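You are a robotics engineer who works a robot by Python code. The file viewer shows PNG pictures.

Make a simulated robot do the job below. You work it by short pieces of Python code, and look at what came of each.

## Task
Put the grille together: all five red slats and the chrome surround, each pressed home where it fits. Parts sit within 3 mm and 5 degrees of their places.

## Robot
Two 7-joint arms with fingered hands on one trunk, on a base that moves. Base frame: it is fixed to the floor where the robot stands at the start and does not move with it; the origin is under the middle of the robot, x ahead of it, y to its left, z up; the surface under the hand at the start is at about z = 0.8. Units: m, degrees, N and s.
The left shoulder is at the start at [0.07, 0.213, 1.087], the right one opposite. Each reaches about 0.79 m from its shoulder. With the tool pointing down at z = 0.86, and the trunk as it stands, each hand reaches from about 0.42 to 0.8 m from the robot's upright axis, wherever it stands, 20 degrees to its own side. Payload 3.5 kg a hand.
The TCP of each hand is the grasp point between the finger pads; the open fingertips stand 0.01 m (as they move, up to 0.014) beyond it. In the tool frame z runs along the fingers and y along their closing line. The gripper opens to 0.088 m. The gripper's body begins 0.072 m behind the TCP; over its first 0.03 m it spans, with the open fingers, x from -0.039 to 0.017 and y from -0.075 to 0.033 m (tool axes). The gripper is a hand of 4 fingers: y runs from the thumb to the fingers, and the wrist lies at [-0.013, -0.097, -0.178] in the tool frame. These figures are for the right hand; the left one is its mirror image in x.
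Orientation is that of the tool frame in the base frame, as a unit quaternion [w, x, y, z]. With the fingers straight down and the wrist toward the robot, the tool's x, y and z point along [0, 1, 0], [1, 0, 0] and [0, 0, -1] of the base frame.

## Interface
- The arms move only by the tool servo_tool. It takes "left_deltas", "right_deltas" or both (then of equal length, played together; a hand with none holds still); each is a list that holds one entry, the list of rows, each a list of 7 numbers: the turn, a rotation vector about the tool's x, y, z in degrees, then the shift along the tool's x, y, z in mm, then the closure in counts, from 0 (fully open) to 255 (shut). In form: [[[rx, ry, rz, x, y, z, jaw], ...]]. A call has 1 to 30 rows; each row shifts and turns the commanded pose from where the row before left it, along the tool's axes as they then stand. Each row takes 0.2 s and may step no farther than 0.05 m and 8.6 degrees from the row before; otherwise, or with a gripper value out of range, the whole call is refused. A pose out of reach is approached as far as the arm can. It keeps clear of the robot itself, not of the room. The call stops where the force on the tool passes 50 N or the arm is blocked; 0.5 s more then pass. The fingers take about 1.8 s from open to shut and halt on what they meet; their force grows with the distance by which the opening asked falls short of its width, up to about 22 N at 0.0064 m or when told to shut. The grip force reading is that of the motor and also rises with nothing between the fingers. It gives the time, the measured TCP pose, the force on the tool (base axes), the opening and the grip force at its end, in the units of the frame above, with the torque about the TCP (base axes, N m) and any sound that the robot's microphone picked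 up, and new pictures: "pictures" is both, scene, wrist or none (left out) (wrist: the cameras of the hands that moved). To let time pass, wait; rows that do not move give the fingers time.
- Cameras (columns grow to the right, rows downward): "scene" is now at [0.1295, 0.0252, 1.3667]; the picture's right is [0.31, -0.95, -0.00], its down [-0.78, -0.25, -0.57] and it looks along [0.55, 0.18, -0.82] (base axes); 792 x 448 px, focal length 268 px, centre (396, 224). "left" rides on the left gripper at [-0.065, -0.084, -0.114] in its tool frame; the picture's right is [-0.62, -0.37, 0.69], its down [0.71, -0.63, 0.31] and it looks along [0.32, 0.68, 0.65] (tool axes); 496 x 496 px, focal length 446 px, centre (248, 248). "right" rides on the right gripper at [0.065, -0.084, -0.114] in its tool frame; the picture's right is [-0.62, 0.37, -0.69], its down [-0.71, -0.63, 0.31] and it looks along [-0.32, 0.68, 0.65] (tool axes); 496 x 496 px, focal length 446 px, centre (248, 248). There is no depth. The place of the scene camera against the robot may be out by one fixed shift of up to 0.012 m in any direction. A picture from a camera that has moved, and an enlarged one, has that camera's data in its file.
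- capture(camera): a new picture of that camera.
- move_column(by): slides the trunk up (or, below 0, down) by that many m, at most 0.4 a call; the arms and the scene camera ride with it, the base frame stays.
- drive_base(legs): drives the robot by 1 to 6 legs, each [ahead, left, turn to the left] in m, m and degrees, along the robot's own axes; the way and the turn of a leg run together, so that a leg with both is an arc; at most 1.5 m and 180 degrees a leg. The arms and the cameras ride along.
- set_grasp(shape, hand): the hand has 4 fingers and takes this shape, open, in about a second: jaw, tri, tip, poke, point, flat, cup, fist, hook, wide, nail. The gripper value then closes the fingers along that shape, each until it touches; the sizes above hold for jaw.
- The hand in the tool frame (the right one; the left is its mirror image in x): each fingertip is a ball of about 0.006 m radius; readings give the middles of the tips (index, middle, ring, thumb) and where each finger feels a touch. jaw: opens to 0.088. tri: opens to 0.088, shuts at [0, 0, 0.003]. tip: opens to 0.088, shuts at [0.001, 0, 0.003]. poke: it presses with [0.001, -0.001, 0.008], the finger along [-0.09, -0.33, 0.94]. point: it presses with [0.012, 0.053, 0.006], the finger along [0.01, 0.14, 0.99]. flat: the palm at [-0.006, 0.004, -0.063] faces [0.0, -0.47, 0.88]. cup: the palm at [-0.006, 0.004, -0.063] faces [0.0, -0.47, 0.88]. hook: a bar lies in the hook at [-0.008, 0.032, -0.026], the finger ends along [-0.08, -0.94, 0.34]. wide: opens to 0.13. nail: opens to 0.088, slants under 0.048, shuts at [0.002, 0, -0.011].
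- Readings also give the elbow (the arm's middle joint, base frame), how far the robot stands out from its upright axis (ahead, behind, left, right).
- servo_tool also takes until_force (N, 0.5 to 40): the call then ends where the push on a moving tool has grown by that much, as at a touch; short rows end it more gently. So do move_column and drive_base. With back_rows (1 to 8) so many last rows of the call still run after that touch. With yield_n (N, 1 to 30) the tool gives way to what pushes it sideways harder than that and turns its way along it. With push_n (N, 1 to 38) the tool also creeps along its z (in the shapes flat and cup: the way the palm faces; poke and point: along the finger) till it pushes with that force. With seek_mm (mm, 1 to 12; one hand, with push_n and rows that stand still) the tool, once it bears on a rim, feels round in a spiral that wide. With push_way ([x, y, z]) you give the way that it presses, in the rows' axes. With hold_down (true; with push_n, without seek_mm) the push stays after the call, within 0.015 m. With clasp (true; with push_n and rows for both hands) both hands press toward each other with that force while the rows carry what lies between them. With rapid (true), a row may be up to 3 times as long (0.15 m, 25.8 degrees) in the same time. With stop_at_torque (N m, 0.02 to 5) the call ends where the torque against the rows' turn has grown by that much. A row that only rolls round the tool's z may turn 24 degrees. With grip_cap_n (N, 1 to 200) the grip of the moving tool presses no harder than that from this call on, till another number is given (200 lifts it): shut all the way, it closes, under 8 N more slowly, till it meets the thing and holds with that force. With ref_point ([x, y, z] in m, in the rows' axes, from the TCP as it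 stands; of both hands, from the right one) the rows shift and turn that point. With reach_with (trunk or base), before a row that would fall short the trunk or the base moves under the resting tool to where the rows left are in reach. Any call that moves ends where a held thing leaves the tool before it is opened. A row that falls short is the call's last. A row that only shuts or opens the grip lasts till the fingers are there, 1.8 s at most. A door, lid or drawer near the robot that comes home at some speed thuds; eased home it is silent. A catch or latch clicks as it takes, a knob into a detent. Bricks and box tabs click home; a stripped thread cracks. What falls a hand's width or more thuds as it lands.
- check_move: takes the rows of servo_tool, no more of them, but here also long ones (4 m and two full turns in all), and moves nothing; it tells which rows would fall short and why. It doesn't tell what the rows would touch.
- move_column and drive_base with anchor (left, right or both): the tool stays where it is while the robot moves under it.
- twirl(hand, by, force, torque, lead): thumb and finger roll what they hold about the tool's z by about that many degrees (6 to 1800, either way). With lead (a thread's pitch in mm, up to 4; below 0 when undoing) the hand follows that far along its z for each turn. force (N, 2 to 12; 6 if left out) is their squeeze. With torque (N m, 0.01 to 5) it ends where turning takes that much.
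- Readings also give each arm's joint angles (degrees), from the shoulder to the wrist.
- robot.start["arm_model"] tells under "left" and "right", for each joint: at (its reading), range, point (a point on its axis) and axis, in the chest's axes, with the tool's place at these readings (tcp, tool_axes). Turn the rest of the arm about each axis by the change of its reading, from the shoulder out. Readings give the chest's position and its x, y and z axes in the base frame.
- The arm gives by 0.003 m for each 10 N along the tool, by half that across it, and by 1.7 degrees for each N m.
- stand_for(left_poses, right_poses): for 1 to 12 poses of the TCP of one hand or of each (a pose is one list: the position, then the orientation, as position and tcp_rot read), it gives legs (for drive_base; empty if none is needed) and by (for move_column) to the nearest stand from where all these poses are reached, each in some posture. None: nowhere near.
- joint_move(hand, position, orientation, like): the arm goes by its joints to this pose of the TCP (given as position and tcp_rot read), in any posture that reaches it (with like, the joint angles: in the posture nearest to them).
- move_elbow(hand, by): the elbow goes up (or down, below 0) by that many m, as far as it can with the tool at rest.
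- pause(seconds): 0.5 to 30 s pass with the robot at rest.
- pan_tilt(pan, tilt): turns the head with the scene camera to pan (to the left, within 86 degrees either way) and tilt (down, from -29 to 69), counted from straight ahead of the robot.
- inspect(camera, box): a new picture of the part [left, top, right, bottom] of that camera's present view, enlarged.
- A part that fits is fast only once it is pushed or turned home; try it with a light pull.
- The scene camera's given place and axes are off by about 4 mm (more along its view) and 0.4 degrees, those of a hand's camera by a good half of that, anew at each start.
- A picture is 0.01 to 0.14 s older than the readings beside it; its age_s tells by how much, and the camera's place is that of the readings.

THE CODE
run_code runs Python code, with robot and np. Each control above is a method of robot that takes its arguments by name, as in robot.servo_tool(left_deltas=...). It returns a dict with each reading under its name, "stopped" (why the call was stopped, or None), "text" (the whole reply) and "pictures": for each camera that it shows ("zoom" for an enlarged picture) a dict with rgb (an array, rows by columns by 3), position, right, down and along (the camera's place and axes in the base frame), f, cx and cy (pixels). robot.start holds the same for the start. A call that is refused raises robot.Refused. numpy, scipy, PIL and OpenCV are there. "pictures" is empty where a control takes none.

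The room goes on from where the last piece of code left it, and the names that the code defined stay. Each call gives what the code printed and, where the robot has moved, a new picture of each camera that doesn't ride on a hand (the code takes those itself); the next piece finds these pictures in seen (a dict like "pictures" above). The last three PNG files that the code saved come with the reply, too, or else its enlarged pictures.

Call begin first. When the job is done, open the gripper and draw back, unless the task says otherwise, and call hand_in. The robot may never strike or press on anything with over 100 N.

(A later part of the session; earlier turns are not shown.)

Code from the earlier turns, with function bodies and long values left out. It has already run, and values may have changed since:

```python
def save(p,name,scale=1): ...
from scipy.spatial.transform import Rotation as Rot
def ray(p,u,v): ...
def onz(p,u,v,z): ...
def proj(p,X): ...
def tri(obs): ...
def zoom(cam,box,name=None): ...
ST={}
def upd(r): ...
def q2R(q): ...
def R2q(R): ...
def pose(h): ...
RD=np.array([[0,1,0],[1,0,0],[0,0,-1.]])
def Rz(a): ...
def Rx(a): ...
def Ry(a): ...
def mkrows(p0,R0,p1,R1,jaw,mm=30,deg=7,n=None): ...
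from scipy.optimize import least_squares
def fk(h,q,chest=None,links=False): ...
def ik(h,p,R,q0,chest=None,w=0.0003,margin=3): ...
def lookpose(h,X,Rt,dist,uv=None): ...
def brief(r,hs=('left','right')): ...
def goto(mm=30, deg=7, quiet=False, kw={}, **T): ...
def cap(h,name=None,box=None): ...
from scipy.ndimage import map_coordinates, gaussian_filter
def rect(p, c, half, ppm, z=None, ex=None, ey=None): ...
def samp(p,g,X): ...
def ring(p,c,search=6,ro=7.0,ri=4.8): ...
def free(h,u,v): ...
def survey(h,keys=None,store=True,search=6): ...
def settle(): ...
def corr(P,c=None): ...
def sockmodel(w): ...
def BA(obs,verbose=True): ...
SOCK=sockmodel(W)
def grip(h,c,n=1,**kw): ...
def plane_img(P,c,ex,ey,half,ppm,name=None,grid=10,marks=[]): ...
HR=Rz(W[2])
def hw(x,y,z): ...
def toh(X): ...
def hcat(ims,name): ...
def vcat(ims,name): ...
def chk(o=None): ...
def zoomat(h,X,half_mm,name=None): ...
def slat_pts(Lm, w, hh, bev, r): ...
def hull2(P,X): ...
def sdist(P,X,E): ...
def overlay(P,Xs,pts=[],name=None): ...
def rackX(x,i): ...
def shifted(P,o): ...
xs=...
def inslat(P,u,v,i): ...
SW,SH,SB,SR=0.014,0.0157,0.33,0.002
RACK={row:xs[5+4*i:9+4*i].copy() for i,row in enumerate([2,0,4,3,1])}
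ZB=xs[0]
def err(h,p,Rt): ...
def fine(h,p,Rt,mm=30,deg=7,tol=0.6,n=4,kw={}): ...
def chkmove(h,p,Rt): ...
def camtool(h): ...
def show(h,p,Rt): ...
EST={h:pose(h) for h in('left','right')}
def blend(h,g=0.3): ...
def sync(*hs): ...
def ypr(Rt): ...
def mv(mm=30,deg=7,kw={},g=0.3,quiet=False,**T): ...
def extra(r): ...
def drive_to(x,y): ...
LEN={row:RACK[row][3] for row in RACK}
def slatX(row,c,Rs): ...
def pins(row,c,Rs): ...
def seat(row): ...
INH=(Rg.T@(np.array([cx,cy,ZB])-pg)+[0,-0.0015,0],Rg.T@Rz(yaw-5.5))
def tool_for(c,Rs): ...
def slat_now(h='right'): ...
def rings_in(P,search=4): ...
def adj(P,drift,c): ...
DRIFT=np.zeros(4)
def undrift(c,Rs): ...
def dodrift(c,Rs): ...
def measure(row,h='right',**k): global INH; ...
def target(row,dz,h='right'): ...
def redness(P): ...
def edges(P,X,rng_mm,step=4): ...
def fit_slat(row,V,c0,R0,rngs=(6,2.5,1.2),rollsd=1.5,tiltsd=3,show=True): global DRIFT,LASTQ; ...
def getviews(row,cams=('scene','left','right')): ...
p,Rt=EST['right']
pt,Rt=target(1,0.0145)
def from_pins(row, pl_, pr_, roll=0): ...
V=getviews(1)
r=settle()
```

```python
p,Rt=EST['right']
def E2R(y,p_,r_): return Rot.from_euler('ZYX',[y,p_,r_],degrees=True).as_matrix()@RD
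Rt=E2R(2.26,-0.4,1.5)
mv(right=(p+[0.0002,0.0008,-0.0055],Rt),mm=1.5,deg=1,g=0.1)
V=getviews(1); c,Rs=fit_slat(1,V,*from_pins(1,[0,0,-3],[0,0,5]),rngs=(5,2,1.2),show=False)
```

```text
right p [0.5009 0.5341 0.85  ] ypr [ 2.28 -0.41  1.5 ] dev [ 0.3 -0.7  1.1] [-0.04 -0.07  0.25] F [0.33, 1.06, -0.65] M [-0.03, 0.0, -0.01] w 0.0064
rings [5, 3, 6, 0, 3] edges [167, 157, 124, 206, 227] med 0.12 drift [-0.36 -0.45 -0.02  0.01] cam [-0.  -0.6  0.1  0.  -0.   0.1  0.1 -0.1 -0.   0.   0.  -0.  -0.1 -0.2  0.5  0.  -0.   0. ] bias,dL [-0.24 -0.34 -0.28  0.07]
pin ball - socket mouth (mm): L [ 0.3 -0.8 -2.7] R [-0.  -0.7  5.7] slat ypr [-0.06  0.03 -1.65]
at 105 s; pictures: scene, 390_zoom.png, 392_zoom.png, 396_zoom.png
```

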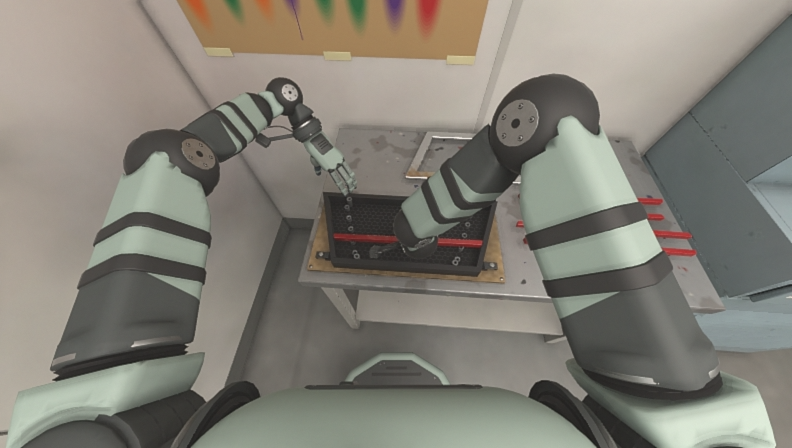

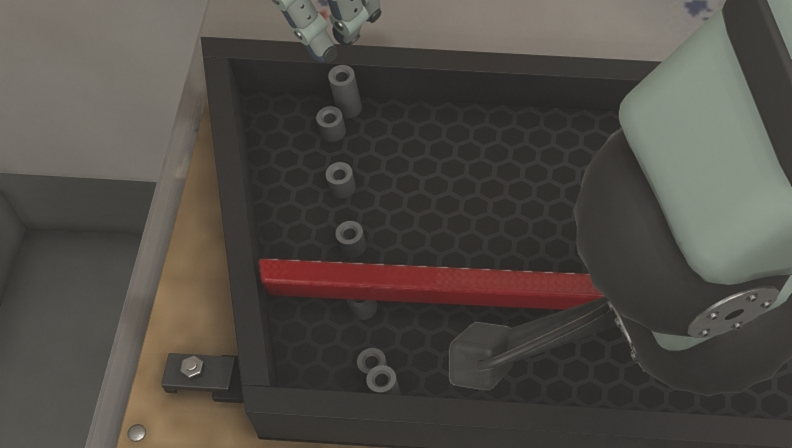

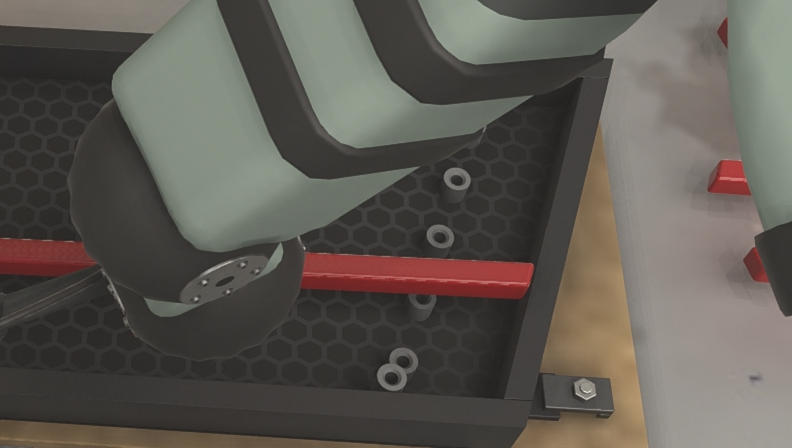

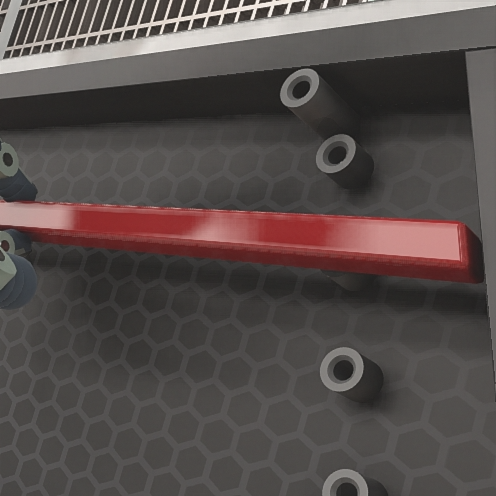

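```python
Rt=E2R(2.28,-0.4,0.5)
p=EST['right'][0]+[0,0.0004,0]
for d in(0.003,0.0045,0.006,0.0075):
    r=mv(right=(p-[0,0,d],Rt),mm=1.5,deg=1,g=0.0,kw=dict(until_force=7))
    if r['stopped']: break
V=getviews(1); c,Rs=fit_slat(1,V,*from_pins(1,[0,0,-3],[0,0,-2]),rngs=(5,2,1.2))
```

```text
right p [0.5009 0.5345 0.847 ] ypr [ 2.28 -0.4   0.5 ] dev [ 0.1 -1.7  0.4] [0.17 0.07 0.21] F [0.25, -1.21, 0.97] M [-0.02, 0.02, -0.03] w 0.0064
right p [0.5009 0.5345 0.8455] ypr [ 2.28 -0.4   0.5 ] dev [-0.3 -1.   2.5] [0.14 0.   0.22] F [-0.13, -1.9, 3.2] M [0.02, 0.01, 0.01] w 0.0064
right p [0.5016 0.5327 0.8465] ypr [ 2.5  -0.51  0.76] dev [ 0.7 -1.8  2.5] [ 0.26 -0.1   0.22] F [0.45, -2.27, 4.68] M [-0.03, -0.01, -0.03] w 0.0064
right p [0.5009 0.5345 0.8425] ypr [ 2.28 -0.4   0.5 ] dev [-0.2 -0.6  2.2] [-0.26 -0.35  0.02] F [-0.05, -4.17, 10.1] M [-0.01, 0.0, -0.03] w 0.0063
rings [5, 3, 6, 0, 3] edges [162, 158, 123, 211, 226] med 0.12 drift [-0.1   0.02 -0.07  0.04] cam [ 0.1 -0.3 -0.   0.  -0.   0.   0.1 -0.  -0.1  0.  -0.   0.   0.1 -0.1  0.3 -0.   0.   0. ] bias,dL [-0.19 -0.38 -0.31  0.1 ]
pin ball - socket mouth (mm): L [ 0.1  0.  -3.7] R [ 0.2  0.  -3.3] slat ypr [ 0.01  0.32 -0.09]
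at 110 s; pictures: scene, a.png, b.png
```

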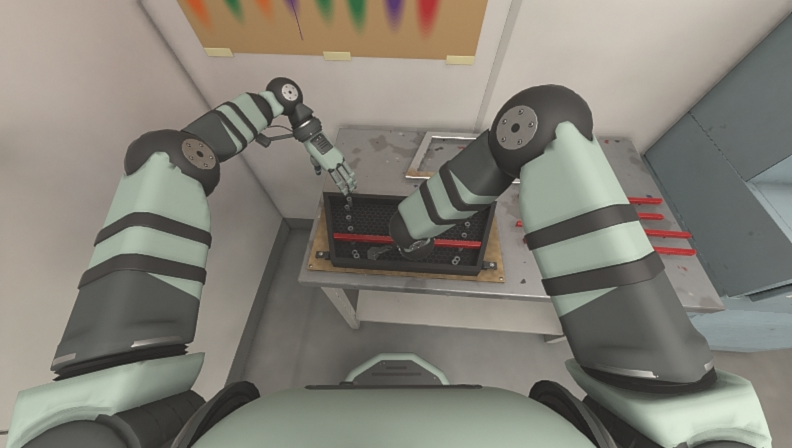

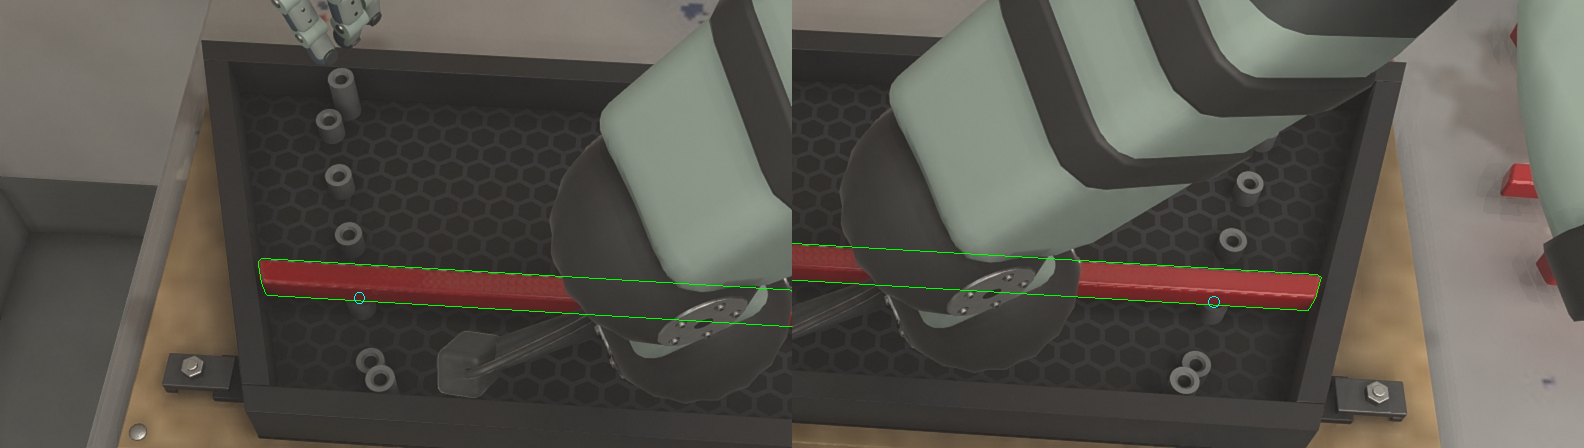

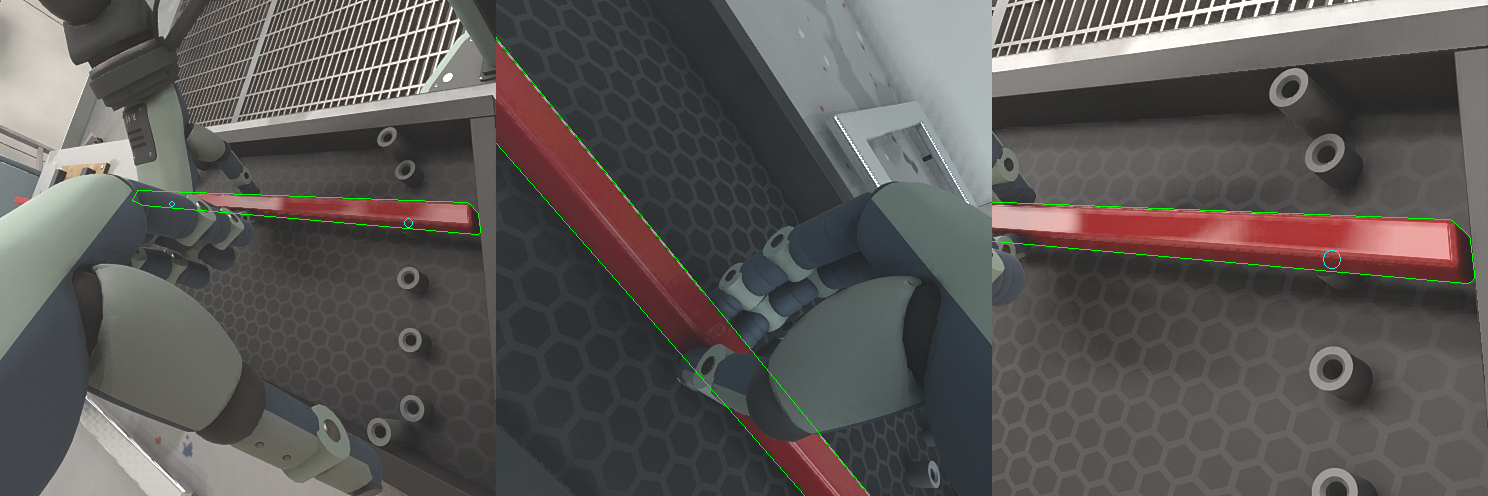

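```python
def blend(h,g=0.3):
    p,Rt=EST[h]; p1,R1=pose(h); p2,R2=camtool(h)
    dp=(p1+p2)/2-p; dr=(Rot.from_matrix(R1@Rt.T).as_rotvec()+Rot.from_matrix(R2@Rt.T).as_rotvec())/2
    if g>0 and(np.linalg.norm(dp)>0.003 or np.linalg.norm(dr)>0.015): g=1
    EST[h]=(p+g*dp,Rot.from_rotvec(g*dr).as_matrix()@Rt); return dp*1000,np.degrees(dr)
p=EST['right'][0]+[0,-0.001,0]
for d in(0.002,0.004,0.006,0.008):
    r=mv(right=(p-[0,0,d],Rt),mm=1.0,deg=1,g=0.0,kw=dict(until_force=10))
    print(ST['right_position'],ST['right_fingertips'])
    if r['stopped'] or ST['right_ft_force'][2]>22: break
V=getviews(1); c,Rs=fit_slat(1,V,*from_pins(1,[0,0,-5],[0,0,-5]),rngs=(5,2,1.2))
```

```text
right p [0.5009 0.5335 0.8405] ypr [ 2.28 -0.4   0.5 ] dev [-0.1  0.3  3.9] [-0.2  -0.34  0.08] F [-0.41, -1.55, 10.64] M [0.02, 0.01, -0.01] w 0.0063
[0.4999, 0.5337, 0.8445] [[0.0049, 0.0093, 0.0025], [-0.0086, 0.0077, 0.0033], [-0.0228, 0.0066, -0.0002], [0.0003, -0.0122, 0.0027]]
right p [0.5009 0.5335 0.8385] ypr [ 2.28 -0.4   0.5 ] dev [0.1 0.6 4.5] [-0.23 -0.39  0.08] F [-0.93, -3.0, 14.26] M [-0.05, 0.06, -0.03] w 0.0064
[0.5008, 0.5342, 0.8433] [[0.0049, 0.0093, 0.0025], [-0.0086, 0.0077, 0.0033], [-0.0228, 0.0066, -0.0002], [0.0003, -0.0122, 0.0027]]
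right p [0.5009 0.5335 0.8365] ypr [ 2.28 -0.4   0.5 ] dev [0.6 1.  4.4] [-0.21 -0.37  0.09] F [-1.11, -2.02, 13.93] M [-0.01, 0.01, -0.06] w 0.0064
[0.5012, 0.5343, 0.8407] [[0.0049, 0.0093, 0.0025], [-0.0086, 0.0077, 0.0033], [-0.0228, 0.0066, -0.0002], [0.0003, -0.0122, 0.0027]]
right p [0.5009 0.5335 0.8345] ypr [ 2.28 -0.4   0.5 ] dev [-0.4  0.5  4.2] [-0.15 -0.38  0.07] F [-1.13, -2.0, 13.84] M [-0.02, 0.04, -0.02] w 0.0068
  stop: None {'heard': 'snap'}
[0.5, 0.5339, 0.8388] [[0.0055, 0.0069, 0.0027], [-0.0086, 0.0077, 0.0033], [-0.0228, 0.0066, -0.0002], [0.0008, -0.0124, 0.0018]]
rings [5, 3, 6, 0, 3] edges [158, 156, 115, 210, 223] med 0.11 drift [ 0.24 -0.04  0.09  0.06] cam [ 0.2 -0.4  0.1  0.   0.   0.   0.5 -0.3  0.   0.1  0.  -0.  -0.   0.   0.2 -0.   0.   0.1] bias,dL [-0.17 -0.41 -0.32 -0.03]
pin ball - socket mouth (mm): L [ 0.  -0.  -8.5] R [ 0.1 -0.  -8.6] slat ypr [0.01 0.2  0.02]
at 116 s; pictures: scene, a.png, b.png
```

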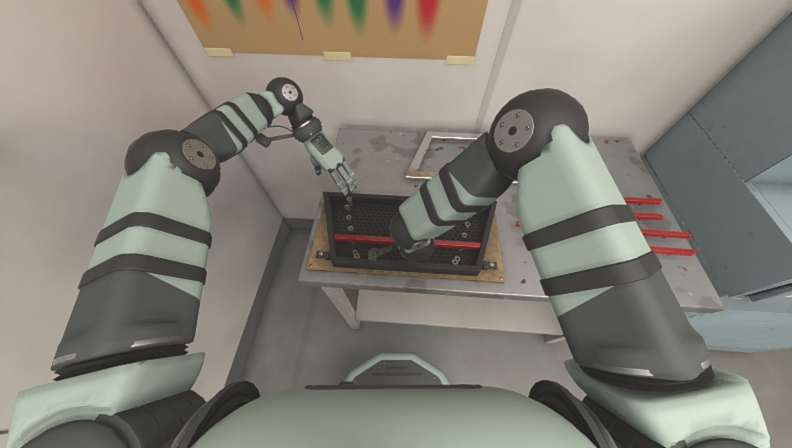

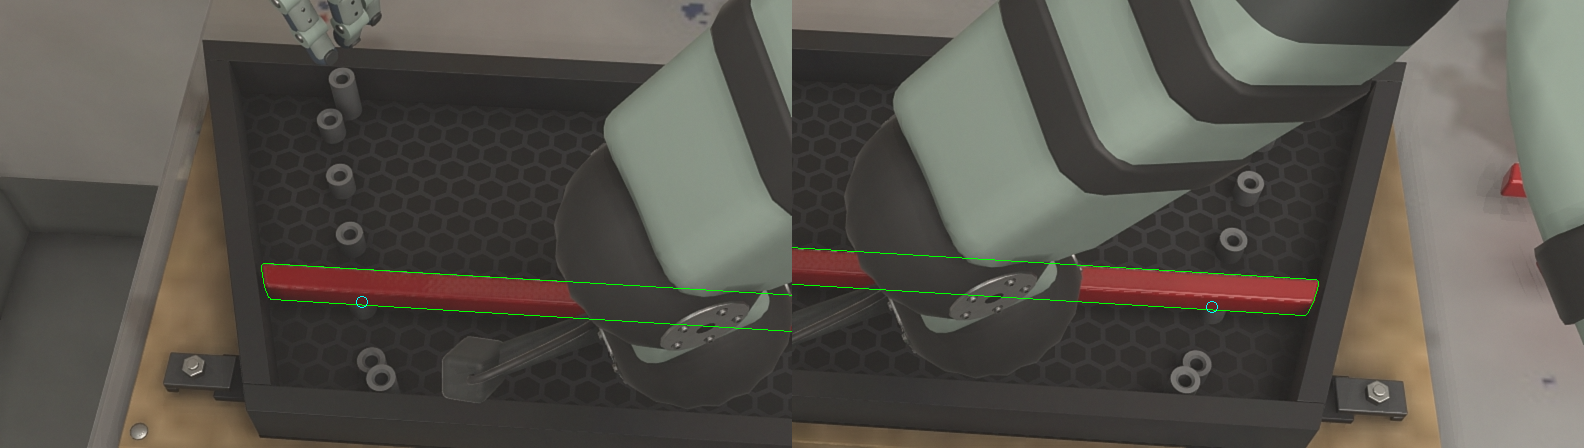

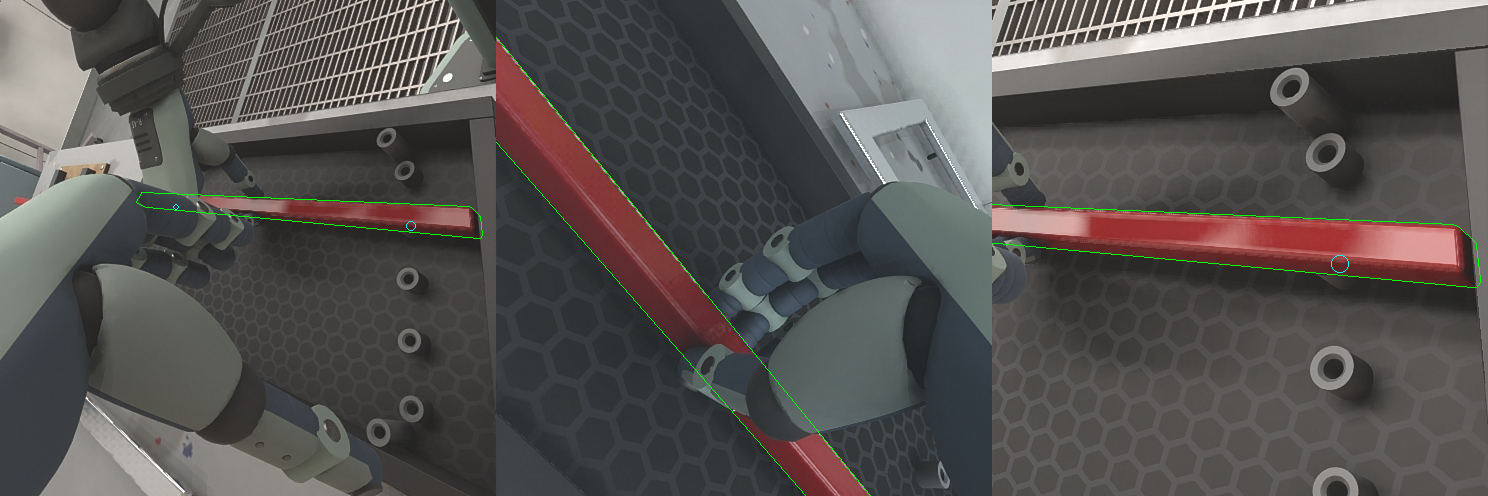

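```python
p,Rt=EST['right']
r=mv(right=(p+[0,0,0.0045],Rt),mm=1.5,g=0.0)
r=mv(right=(p+[0,0,0.006],Rt),mm=1.0,g=0.0)
r=mv(right=(p+[0,0,0.0045],Rt),mm=1.5,g=0.0)
r=grip('right',195); print(extra(r),ST['right_ft_force'])
r=mv(right=(p+[0,0,0.03],Rt),mm=5,g=0.5)
r=mv(right=(p+[0,-0.05,0.14],RD),mm=30,g=0.5)
V=getviews(1,('scene','left')); c,Rs=fit_slat(1,V,*seat(1),rngs=(3,1.2))
```

```text
right p [0.5009 0.5335 0.839 ] ypr [ 2.28 -0.4   0.5 ] dev [-0.3  0.2  0.1] [-0.2  -0.21  0.09] F [0.57, -0.63, 4.01] M [-0.01, -0.04, -0.02] w 0.0065
right p [0.5009 0.5335 0.8405] ypr [ 2.28 -0.4   0.5 ] dev [-0.5  0.3 -1.3] [-0.32 -0.11  0.09] F [1.62, -1.66, 2.06] M [0.03, -0.03, -0.03] w 0.0065
right p [0.5009 0.5335 0.839 ] ypr [ 2.28 -0.4   0.5 ] dev [-0.3  0.3 -0.1] [-0.32 -0.11  0.11] F [-0.21, -2.58, 6.7] M [0.02, 0.0, -0.01] w 0.0065
right 195 w 0.0215 gf 0.0 [[0.0053, 0.0162, 0.0029], [-0.0092, 0.0172, 0.0025], [-0.0228, 0.0159, -0.0004], [0.0, -0.0185, 0.0018]] {}
{} [-0.3, -0.4, -0.9]
right p [0.501  0.5338 0.8635] ypr [ 2.36 -0.42  0.34] dev [ 0.2  0.6 -1.9] [-0.33 -0.05  0.16] F [-0.38, -0.59, 0.19] M [0.0, 0.04, 0.01] w 0.0208
right p [0.4979 0.4843 0.9747] ypr [ 0.02 -0.05 -0.32] dev [-3.   0.9  0.2] [-0.32 -0.05  0.02] F [0.13, -0.28, 0.08] M [0.01, 0.01, -0.02] w 0.0208
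rings [5, 3, 6, 3] edges [267, 267, 127, 236] med 0.11 drift [-0.02  0.05 -0.11  0.03] cam [ 0.1 -0.2 -0.1  0.  -0.  -0.   0.1 -0.1  0.2 -0.   0.   0. ] bias,dL [-0.03 -0.38  0.13]
pin ball - socket mouth (mm): L [-0.3  0.  -8.5] R [-0.3  0.  -8.4] slat ypr [-0.    1.25 -0.01]
at 125 s; pictures: scene, a.png, b.png
```

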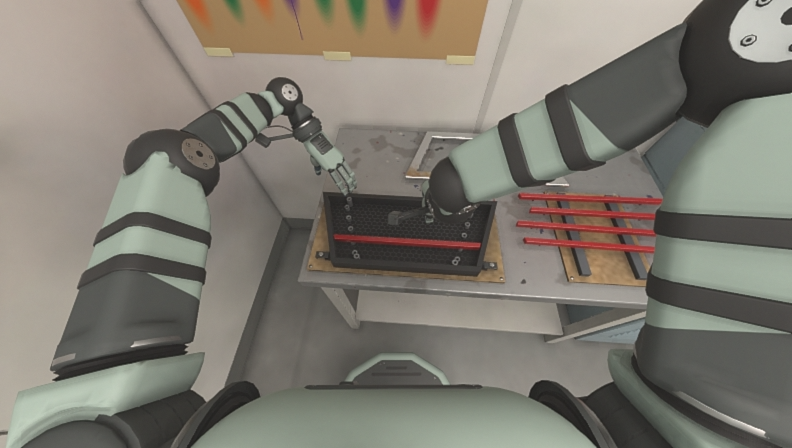

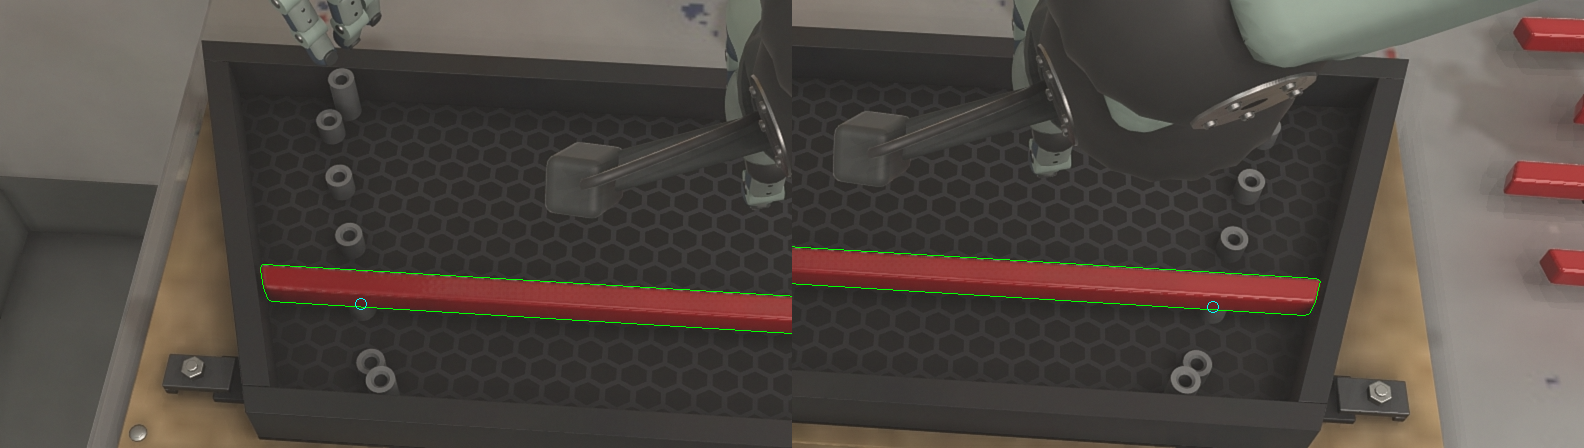

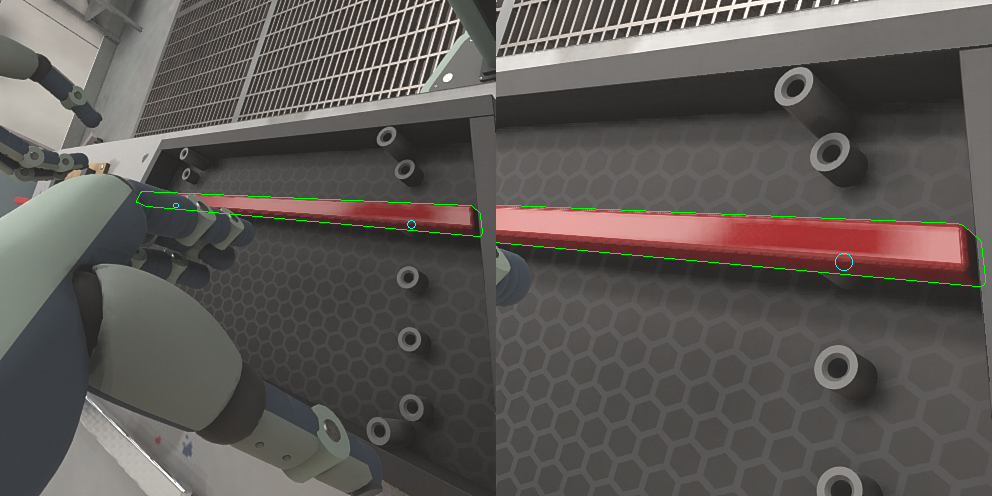

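```python
RLV=Rz(-128)@RD
def leftview(row): return lookpose('left',SOCK['L%d'%row]+[0,-0.01,0.005],RLV,0.30,(380,220))
mv(left=(EST['left'][0]+[0,0.0,0.07],RLV),right=(np.array([0.55,0.40,0.97]),RD),quiet=True)
drive_to(0.04,0.17)
def grasp_pose(row,flip=False):
    cx,cy,yaw,Lm=RACK[row]; y0=(yaw+90)%180-90
    Rg=Rz(y0+5.5+(180 if flip else 0))@RD
    return np.array([cx,cy,ZB+SH-0.0035])+Rg[:,0]*0.004+Rg[:,1]*0.001,Rg
def set_inh(row):
    global INH
    cx,cy,yaw,Lm=RACK[row]; p,Rt=EST['right']; INH=(Rt.T@(np.array([cx,cy,ZB])-p),Rt.T@Rz(yaw))
pg,Rg=grasp_pose(2); print(chkmove('right',pg,Rg))
grip('right',168)
mv(right=(pg+[0,0,0.04],Rg),g=0.5)
mv(right=(pg+[0,0,0.012],Rg),mm=10)
mv(right=(pg,Rg),mm=5,kw=dict(until_force=4))
Q=cap('right'); overlay(corr(Q),[rackX(xs,i) for i in range(4)],name='a.png')
```

```text
base [0.036, 0.1725, 0.3] None {} [0.5923 0.3254 1.0294] [0.547  0.0143 0.9687]
every row is in reach
right fingertips at the last pose, as now bent (base frame): [[0.664, 0.002, 0.833], [0.665, -0.012, 0.834], [0.667, -0.026, 0.837], [0.632, -0.004, 0.835]]
right 168 w 0.0292 gf 0.1 [[0.0053, 0.0209, 0.0043], [-0.0094, 0.0212, 0.0028], [-0.0223, 0.021, -0.0002], [-0.0005, -0.0209, 0.0019]] {}
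right p [ 0.6491 -0.0036  0.874 ] ypr [ 2.75  0.13 -0.08] dev [ 0.7 -0.  -3. ] [-0.09  0.13 -0.32] F [0.32, -0.13, 0.16] M [-0.02, 0.0, -0.03] w 0.0294
right p [ 0.6485 -0.0037  0.8498] ypr [ 3.15  0.03 -0.04] dev [ 0.2 -0.6  2.4] [-0.14  0.08  0.26] F [-0.15, 0.09, -0.34] M [-0.02, 0.0, -0.02] w 0.0294
right p [ 0.6485 -0.0036  0.8378] ypr [ 3.15  0.03 -0.05] dev [ 0.3 -0.1  2.6] [-0.17  0.08  0.26] F [0.12, -0.05, -0.12] M [0.02, -0.02, -0.03] w 0.0294
at 137 s; pictures: scene, a.png
```

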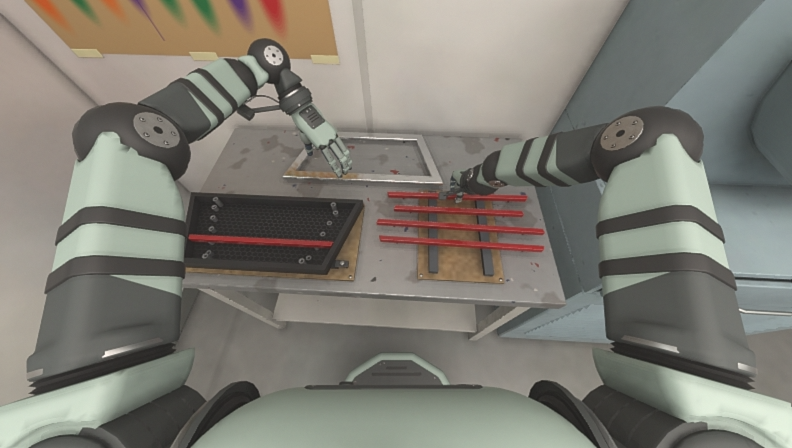

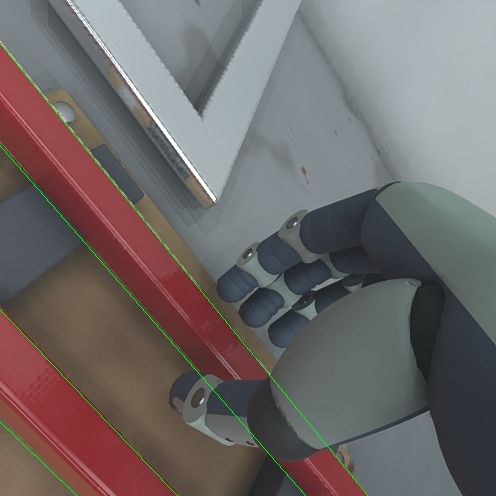

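```python
blend('right',0.7); mv(right=(pg,Rg),mm=3,kw=dict(until_force=4))
r=grip('right',255); print(extra(r)); set_inh(2)
mv(right=(pg+[0,0,0.03],Rg),mm=8,quiet=True)
print(ST['right_grip_width'])
Q=cap('right'); overlay(corr(Q),[slatX(2,*slat_now())],name='c.png')
mv(right=(np.array([0.54,0.05,0.925]),Rz(2)@RD),mm=20)
drive_to(0.04,0.55)
def hover(row,dz=0.04,lv=None):
    pt,Rt=target(row,dz)
    mv(right=(np.r_[pt[:2],max(pt[2],0.915)],Rt),mm=25,quiet=True,g=0.5)
    mv(right=(pt,Rt),left=(leftview(row),RLV) if lv is None else lv,mm=15,g=0.5)
hover(2)
c,Rs=measure(2,rngs=(8,4,2,1.2))
```

```text
right p [ 0.6483 -0.0032  0.8372] ypr [ 3.11 -0.12  0.11] dev [-0.3  1.   0.6] [ 0.39 -0.38  0.14] F [0.02, -0.14, -0.03] M [0.02, -0.01, 0.01] w 0.0294
right 255 w 0.0103 gf 21.6 [[0.005, 0.0079, 0.0028], [-0.0086, 0.0085, 0.0024], [-0.0237, 0.0059, 0.0017], [0.0, -0.015, 0.0027]] {'right_touch': [[0.0055, 0.0033, 0.0036], [-0.008, 0.0031, 0.003], [-0.023, 0.0014, 0.0006], [-0.0002, -0.0114, 0.0037]]}
{}
0.0058
right p [0.5401 0.05   0.9254] ypr [ 1.93  0.01 -0.03] dev [0.4 0.1 1.2] [-0.09  0.03 -0.25] F [0.05, 0.1, -0.94] M [0.02, 0.0, 0.0] w 0.0054
base [0.0467, 0.5404, -0.1] None {} [0.5988 0.6949 1.0296] [0.546  0.4181 0.9259]
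right p [0.5358 0.5309 0.8805] ypr [ 2.09 -0.22  0.2 ] dev [0.6 0.6 0.6] [ 0.19 -0.2   0.05] F [-0.01, -0.2, -0.13] M [0.02, 0.07, -0.04] w 0.0052
left p [0.6318 0.7212 0.9602] ypr [-127.91    0.03    0.01] dev [1.1 0.5 0.4] [ 0.05 -0.05  0.18] F [-0.26, 0.22, -0.26] M [0.01, 0.02, 0.01] w 0.0878
rings [4, 4, 6, 0, 3] edges [155, 176, 76, 204, 124] med 0.09 drift [-0.19 -0.13 -0.21  0.03] cam [ 0.3 -0.1  0.3 -0.   0.   0.   0.1 -0.  -0.1  0.  -0.  -0.   0.  -0.2  0.1 -0.   0.   0. ] bias,dL [-0.17 -0.34 -0.28  0.86]
pin ball - socket mouth (mm): L [-3.2 -2.2 26.3] R [ 0.7 -2.1 34.7] slat ypr [ 0.73 -0.58 -1.55]
in hand [-6.2 -2.7 13.4]
at 152 s; pictures: scene, c.png, a.png, b.png
```

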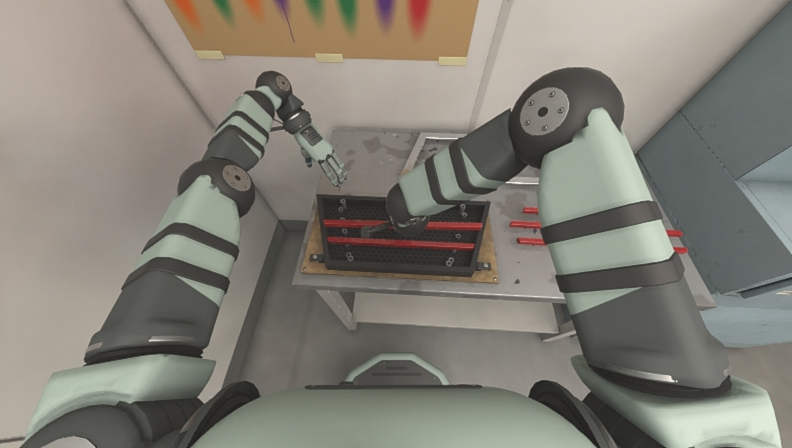

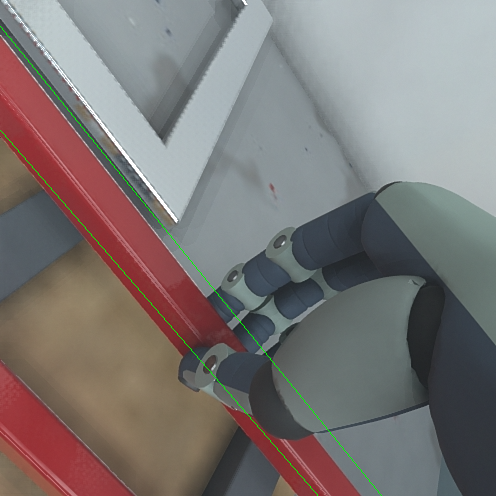

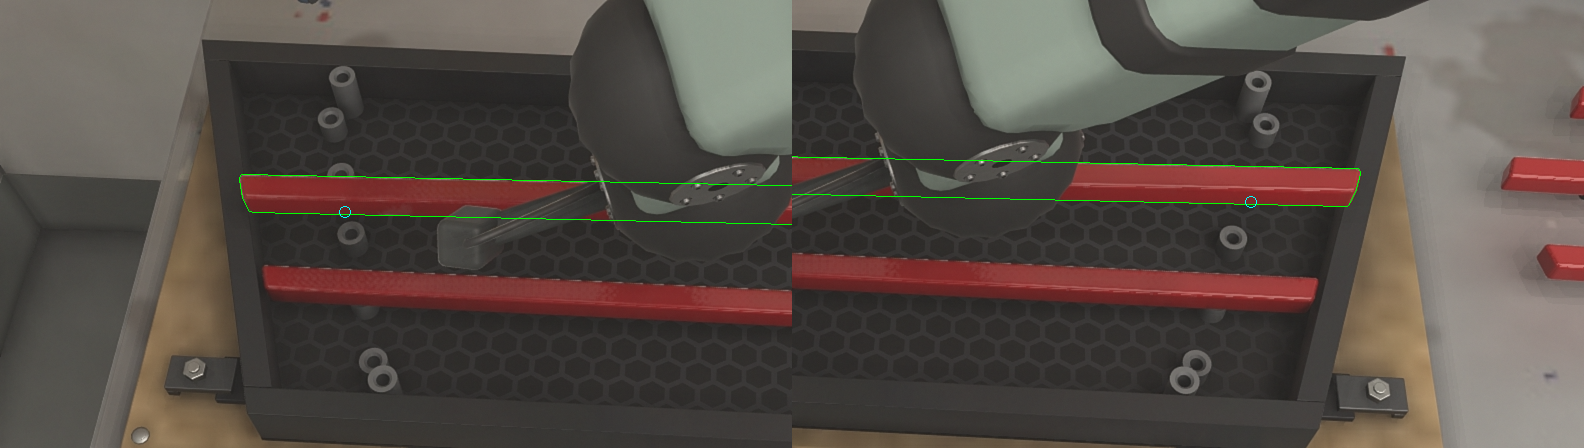

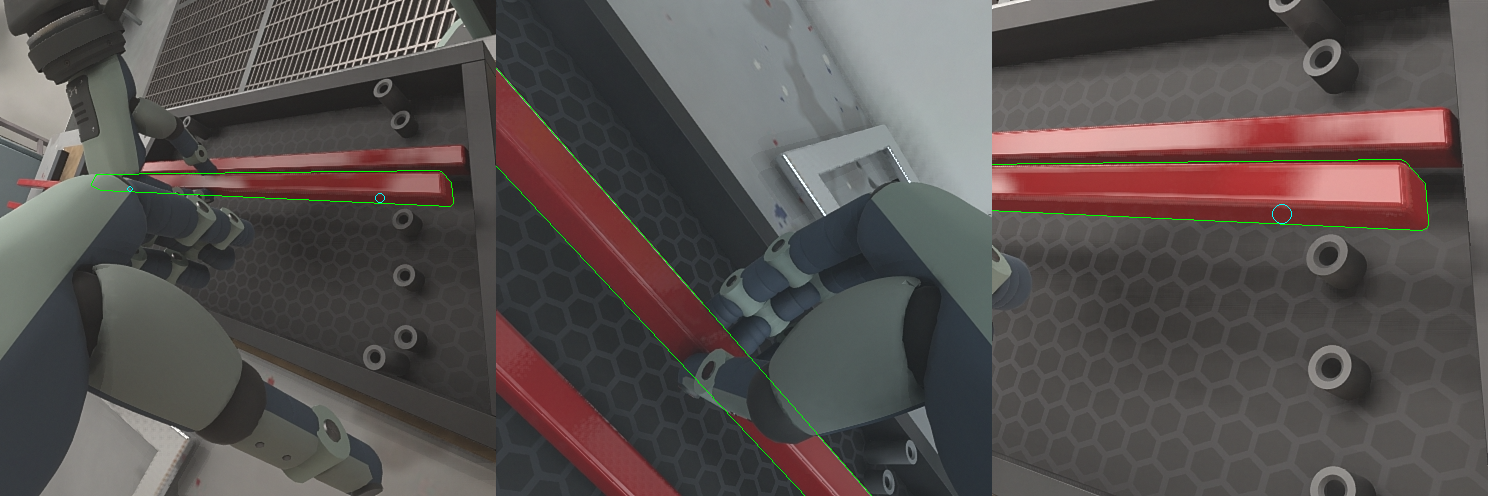

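```python
def pinerr(row,c,Rs): return np.array([HR.T@(p-SOCK[n+str(row)])*1000 for p,n in zip(pins(row,c,Rs),'LR')])
def align(row,dz=0.0175,n=3):
    for i in range(n):
        mv(right=target(row,dz),mm=6,deg=2,g=0.0,quiet=True)
        c,Rs=measure(row,rngs=(4,2,1.2)); e=pinerr(row,c,Rs)
        if abs(e[:,:2]).max()<0.7 and abs(e[0,2]-e[1,2])<1.5: break
    return e
e=align(2)
```

```text
rings [4, 3, 5, 1, 2] edges [154, 170, 137, 201, 242] med 0.14 drift [-0.12 -0.53 -0.06  0.02] cam [ 0.5 -0.1  0.2 -0.   0.   0.   0.8  0.  -0.1 -0.   0.  -0.1 -0.2 -0.1  0.1 -0.  -0.   0. ] bias,dL [-0.15 -0.37 -0.33  1.06]
pin ball - socket mouth (mm): L [-1.3 -0.3  8. ] R [-1.4 -0.3  9.3] slat ypr [-0.03  0.94 -0.25]
in hand [-6.  -3.9 13.9]
rings [4, 3, 5, 0, 2] edges [155, 164, 137, 198, 239] med 0.14 drift [-0.17 -0.07 -0.13  0.02] cam [ 0.4 -0.2  0.3 -0.  -0.   0.   0.3 -0.2 -0.1  0.  -0.   0.  -0.  -0.1  0.1 -0.   0.   0. ] bias,dL [-0.23 -0.46 -0.33  1.  ]
pin ball - socket mouth (mm): L [-5.8  0.1 11.8] R [6.3 0.4 5.9] slat ypr [2.24 0.53 1.09]
in hand [-6.4 -3.5 13.8]
rings [4, 3, 5, 0, 2] edges [153, 164, 139, 199, 243] med 0.13 drift [-0.32 -0.14 -0.22  0.03] cam [ 0.3 -0.1  0.2 -0.  -0.   0.   0.1 -0.  -0.1  0.  -0.   0.   0.  -0.2  0.2 -0.   0.   0. ] bias,dL [-0.21 -0.4  -0.33  0.95]
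pin ball - socket mouth (mm): L [-1.1  0.7  9.9] R [1.4 0.7 8.5] slat ypr [ 0.45 -0.74  0.26]
in hand [-5.7 -3.3 13.5]
at 156 s; pictures: scene, a.png, b.png
```

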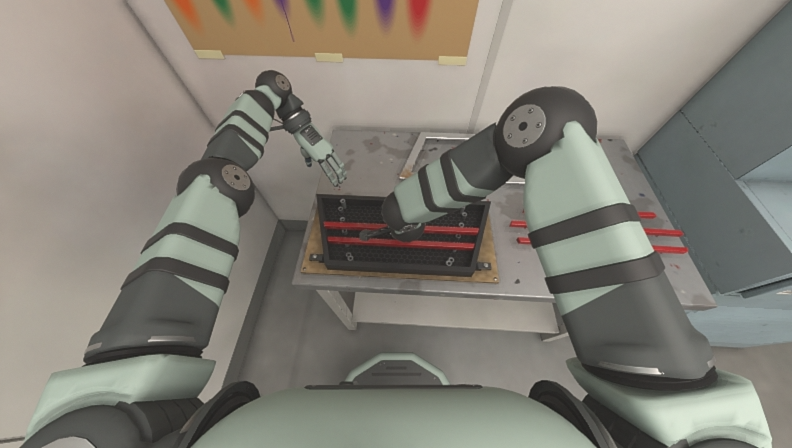

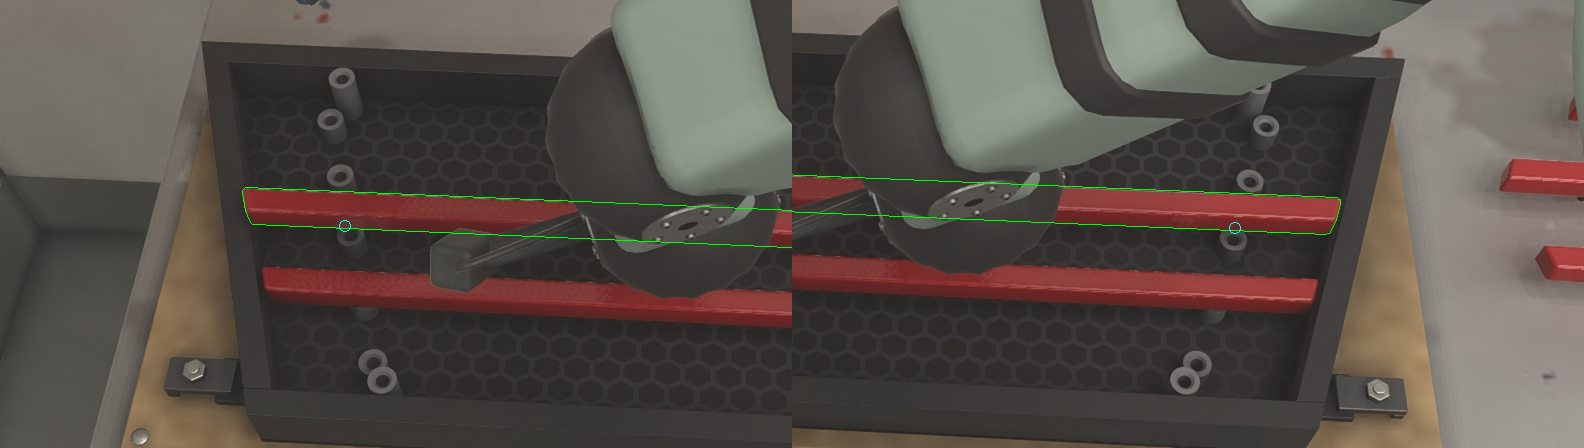

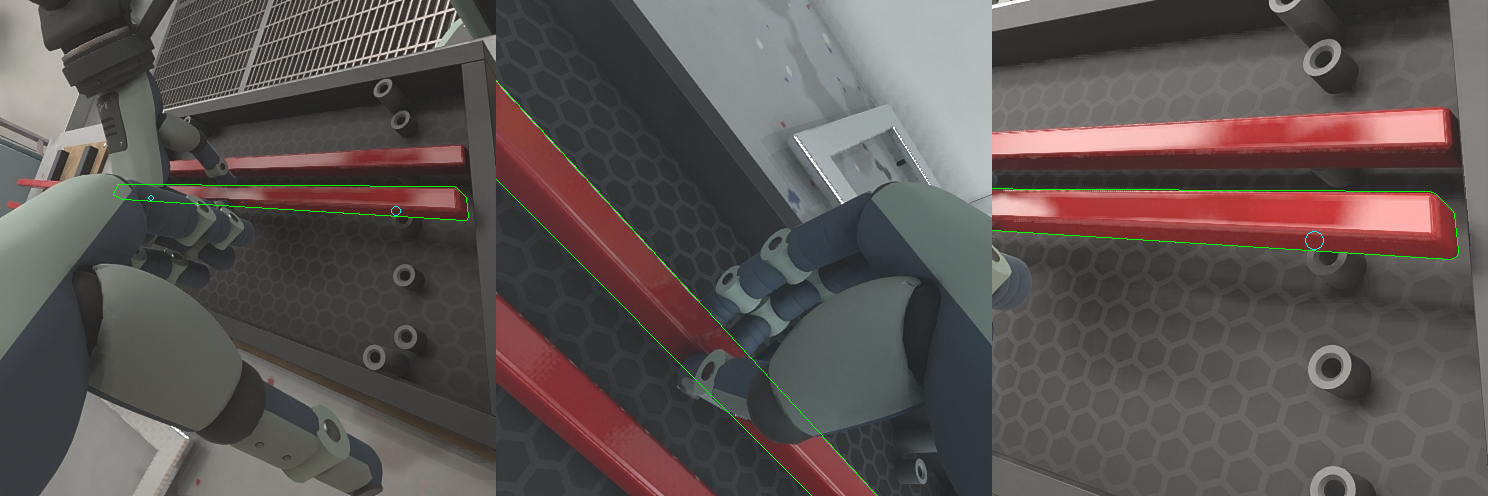

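```python
for i in range(2):
    r=upd(robot.pause(seconds=1.5)); print(ST['right_fingertips'],ST['right_grip_width'],ST['right_grip_force'],r.get('right_touch'),ypr(pose('right')[1]),ypr(EST['right'][1]))
    c,Rs=measure(2,rngs=(4,2,1.2),show=False)
Q=zoomat('left',EST['right'][0],40,'a.png');Q=cap('right','b.png',[150,220,330,400])
```

```text
[[0.0057, 0.0069, 0.0031], [-0.0098, 0.0071, 0.003], [-0.0223, 0.0066, 0.0013], [-0.0014, -0.0137, 0.0035]] 0.0046 22.2 [[0.0061, 0.004, 0.0033], [-0.0103, 0.0027, 0.0035], [-0.0223, 0.0019, 0.0011], [-0.0002, -0.0118, 0.0028]] [-0.5  -1.37  0.9 ] [-0.82 -1.21  0.85]
rings [4, 3, 5, 0, 2] edges [153, 165, 139, 196, 244] med 0.13 drift [-0.32 -0.07 -0.22  0.03] cam [ 0.3 -0.1  0.3 -0.  -0.   0.   0.1 -0.  -0.1  0.  -0.   0.   0.  -0.2  0.2 -0.   0.   0. ] bias,dL [-0.23 -0.39 -0.32  0.86]
pin ball - socket mouth (mm): L [-0.9  0.9  9.5] R [1.3 0.9 8.8] slat ypr [ 0.4  -1.12  0.14]
in hand [-5.5 -3.3 13.5]
[[0.0041, 0.0066, 0.0033], [-0.0098, 0.0071, 0.003], [-0.0227, 0.0062, 0.0], [-0.0014, -0.0137, 0.0035]] 0.0055 22.4 [[0.0042, 0.0046, 0.0034], [-0.0089, 0.0027, 0.0032], [-0.0228, 0.0018, 0.0], [-0.0012, -0.0109, 0.0031]] [-0.5  -1.37  0.9 ] [-0.82 -1.21  0.85]
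rings [4, 3, 5, 0, 2] edges [159, 167, 137, 199, 242] med 0.13 drift [-0.33 -0.05 -0.22  0.03] cam [ 0.3 -0.2  0.3 -0.  -0.   0.   0.1 -0.  -0.1  0.  -0.   0.  -0.  -0.2  0.2 -0.   0.   0. ] bias,dL [-0.18 -0.41 -0.34  0.86]
pin ball - socket mouth (mm): L [ 2.9 -0.1  7.4] R [-2.3  0.  11.4] slat ypr [-0.93 -1.83 -0.74]
in hand [-6.3 -3.3 13.3]
at 159 s; pictures: scene, a.png, b.png
```

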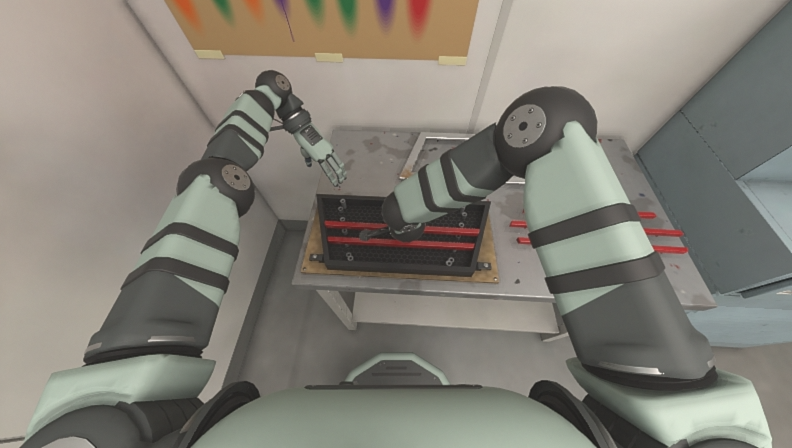

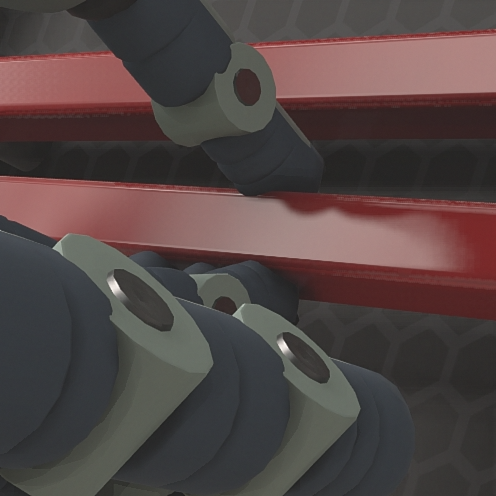

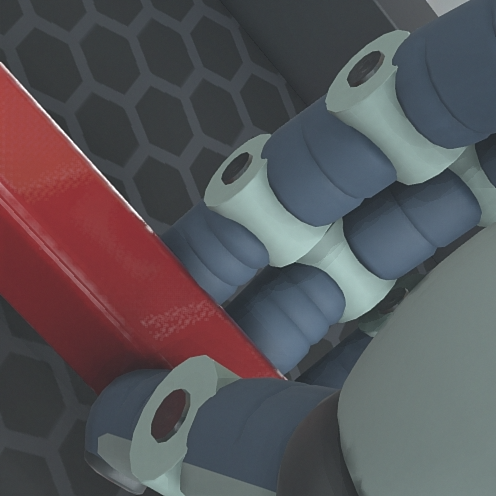

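```python
def edgepos(P,rows_=(120,200)):
    c=redness(P); out=[]
    # along the image's left border and along v=200: where the held slat begins and ends
    col=c[:260,6]; k=np.where(col>25)[0]; out+=[k.min(),k.max()] if len(k) else [0,0]
    row=c[490,:]; k=np.where(row[250:420]>20)[0]+250; out+=[k.min(),k.max()] if len(k) else [0,0]
    return [int(v) for v in out]
def watch(n=8,dt=0.5):
    for i in range(n):
        r=upd(robot.pause(seconds=dt)); print(r['time_s'],edgepos(cap('right')),ST['right_grip_width'],ST['right_grip_force'],[t[1] for t in ST['right_fingertips']])
watch(12)
```

```text
159.7 [83, 177, 309, 373] 0.0055 22.1 [0.0066, 0.0071, 0.0062, -0.0137]
160.2 [85, 179, 310, 374] 0.0055 21.7 [0.0055, 0.0071, 0.0062, -0.0137]
160.7 [87, 180, 310, 375] 0.0055 22.2 [0.0055, 0.0071, 0.0062, -0.0137]
161.2 [87, 180, 310, 375] 0.0055 22.1 [0.0055, 0.0071, 0.0062, -0.0137]
161.7 [87, 180, 310, 375] 0.0055 21.7 [0.0055, 0.0071, 0.0062, -0.0137]
162.2 [87, 180, 310, 375] 0.0055 21.9 [0.0055, 0.0071, 0.0062, -0.0137]
162.7 [87, 180, 310, 375] 0.0055 22.1 [0.0055, 0.0071, 0.0062, -0.0137]
163.2 [87, 180, 310, 375] 0.0055 21.9 [0.0055, 0.0071, 0.0062, -0.0137]
163.8 [87, 180, 310, 375] 0.0055 22.3 [0.0055, 0.0071, 0.0062, -0.0137]
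164.3 [87, 180, 310, 375] 0.0055 21.5 [0.0055, 0.0071, 0.0062, -0.0137]
164.8 [87, 180, 310, 375] 0.0055 21.9 [0.0055, 0.0071, 0.0062, -0.0137]
165.3 [87, 180, 310, 375] 0.0055 22.5 [0.0055, 0.0071, 0.0062, -0.0137]
at 165 s; pictures: scene
```

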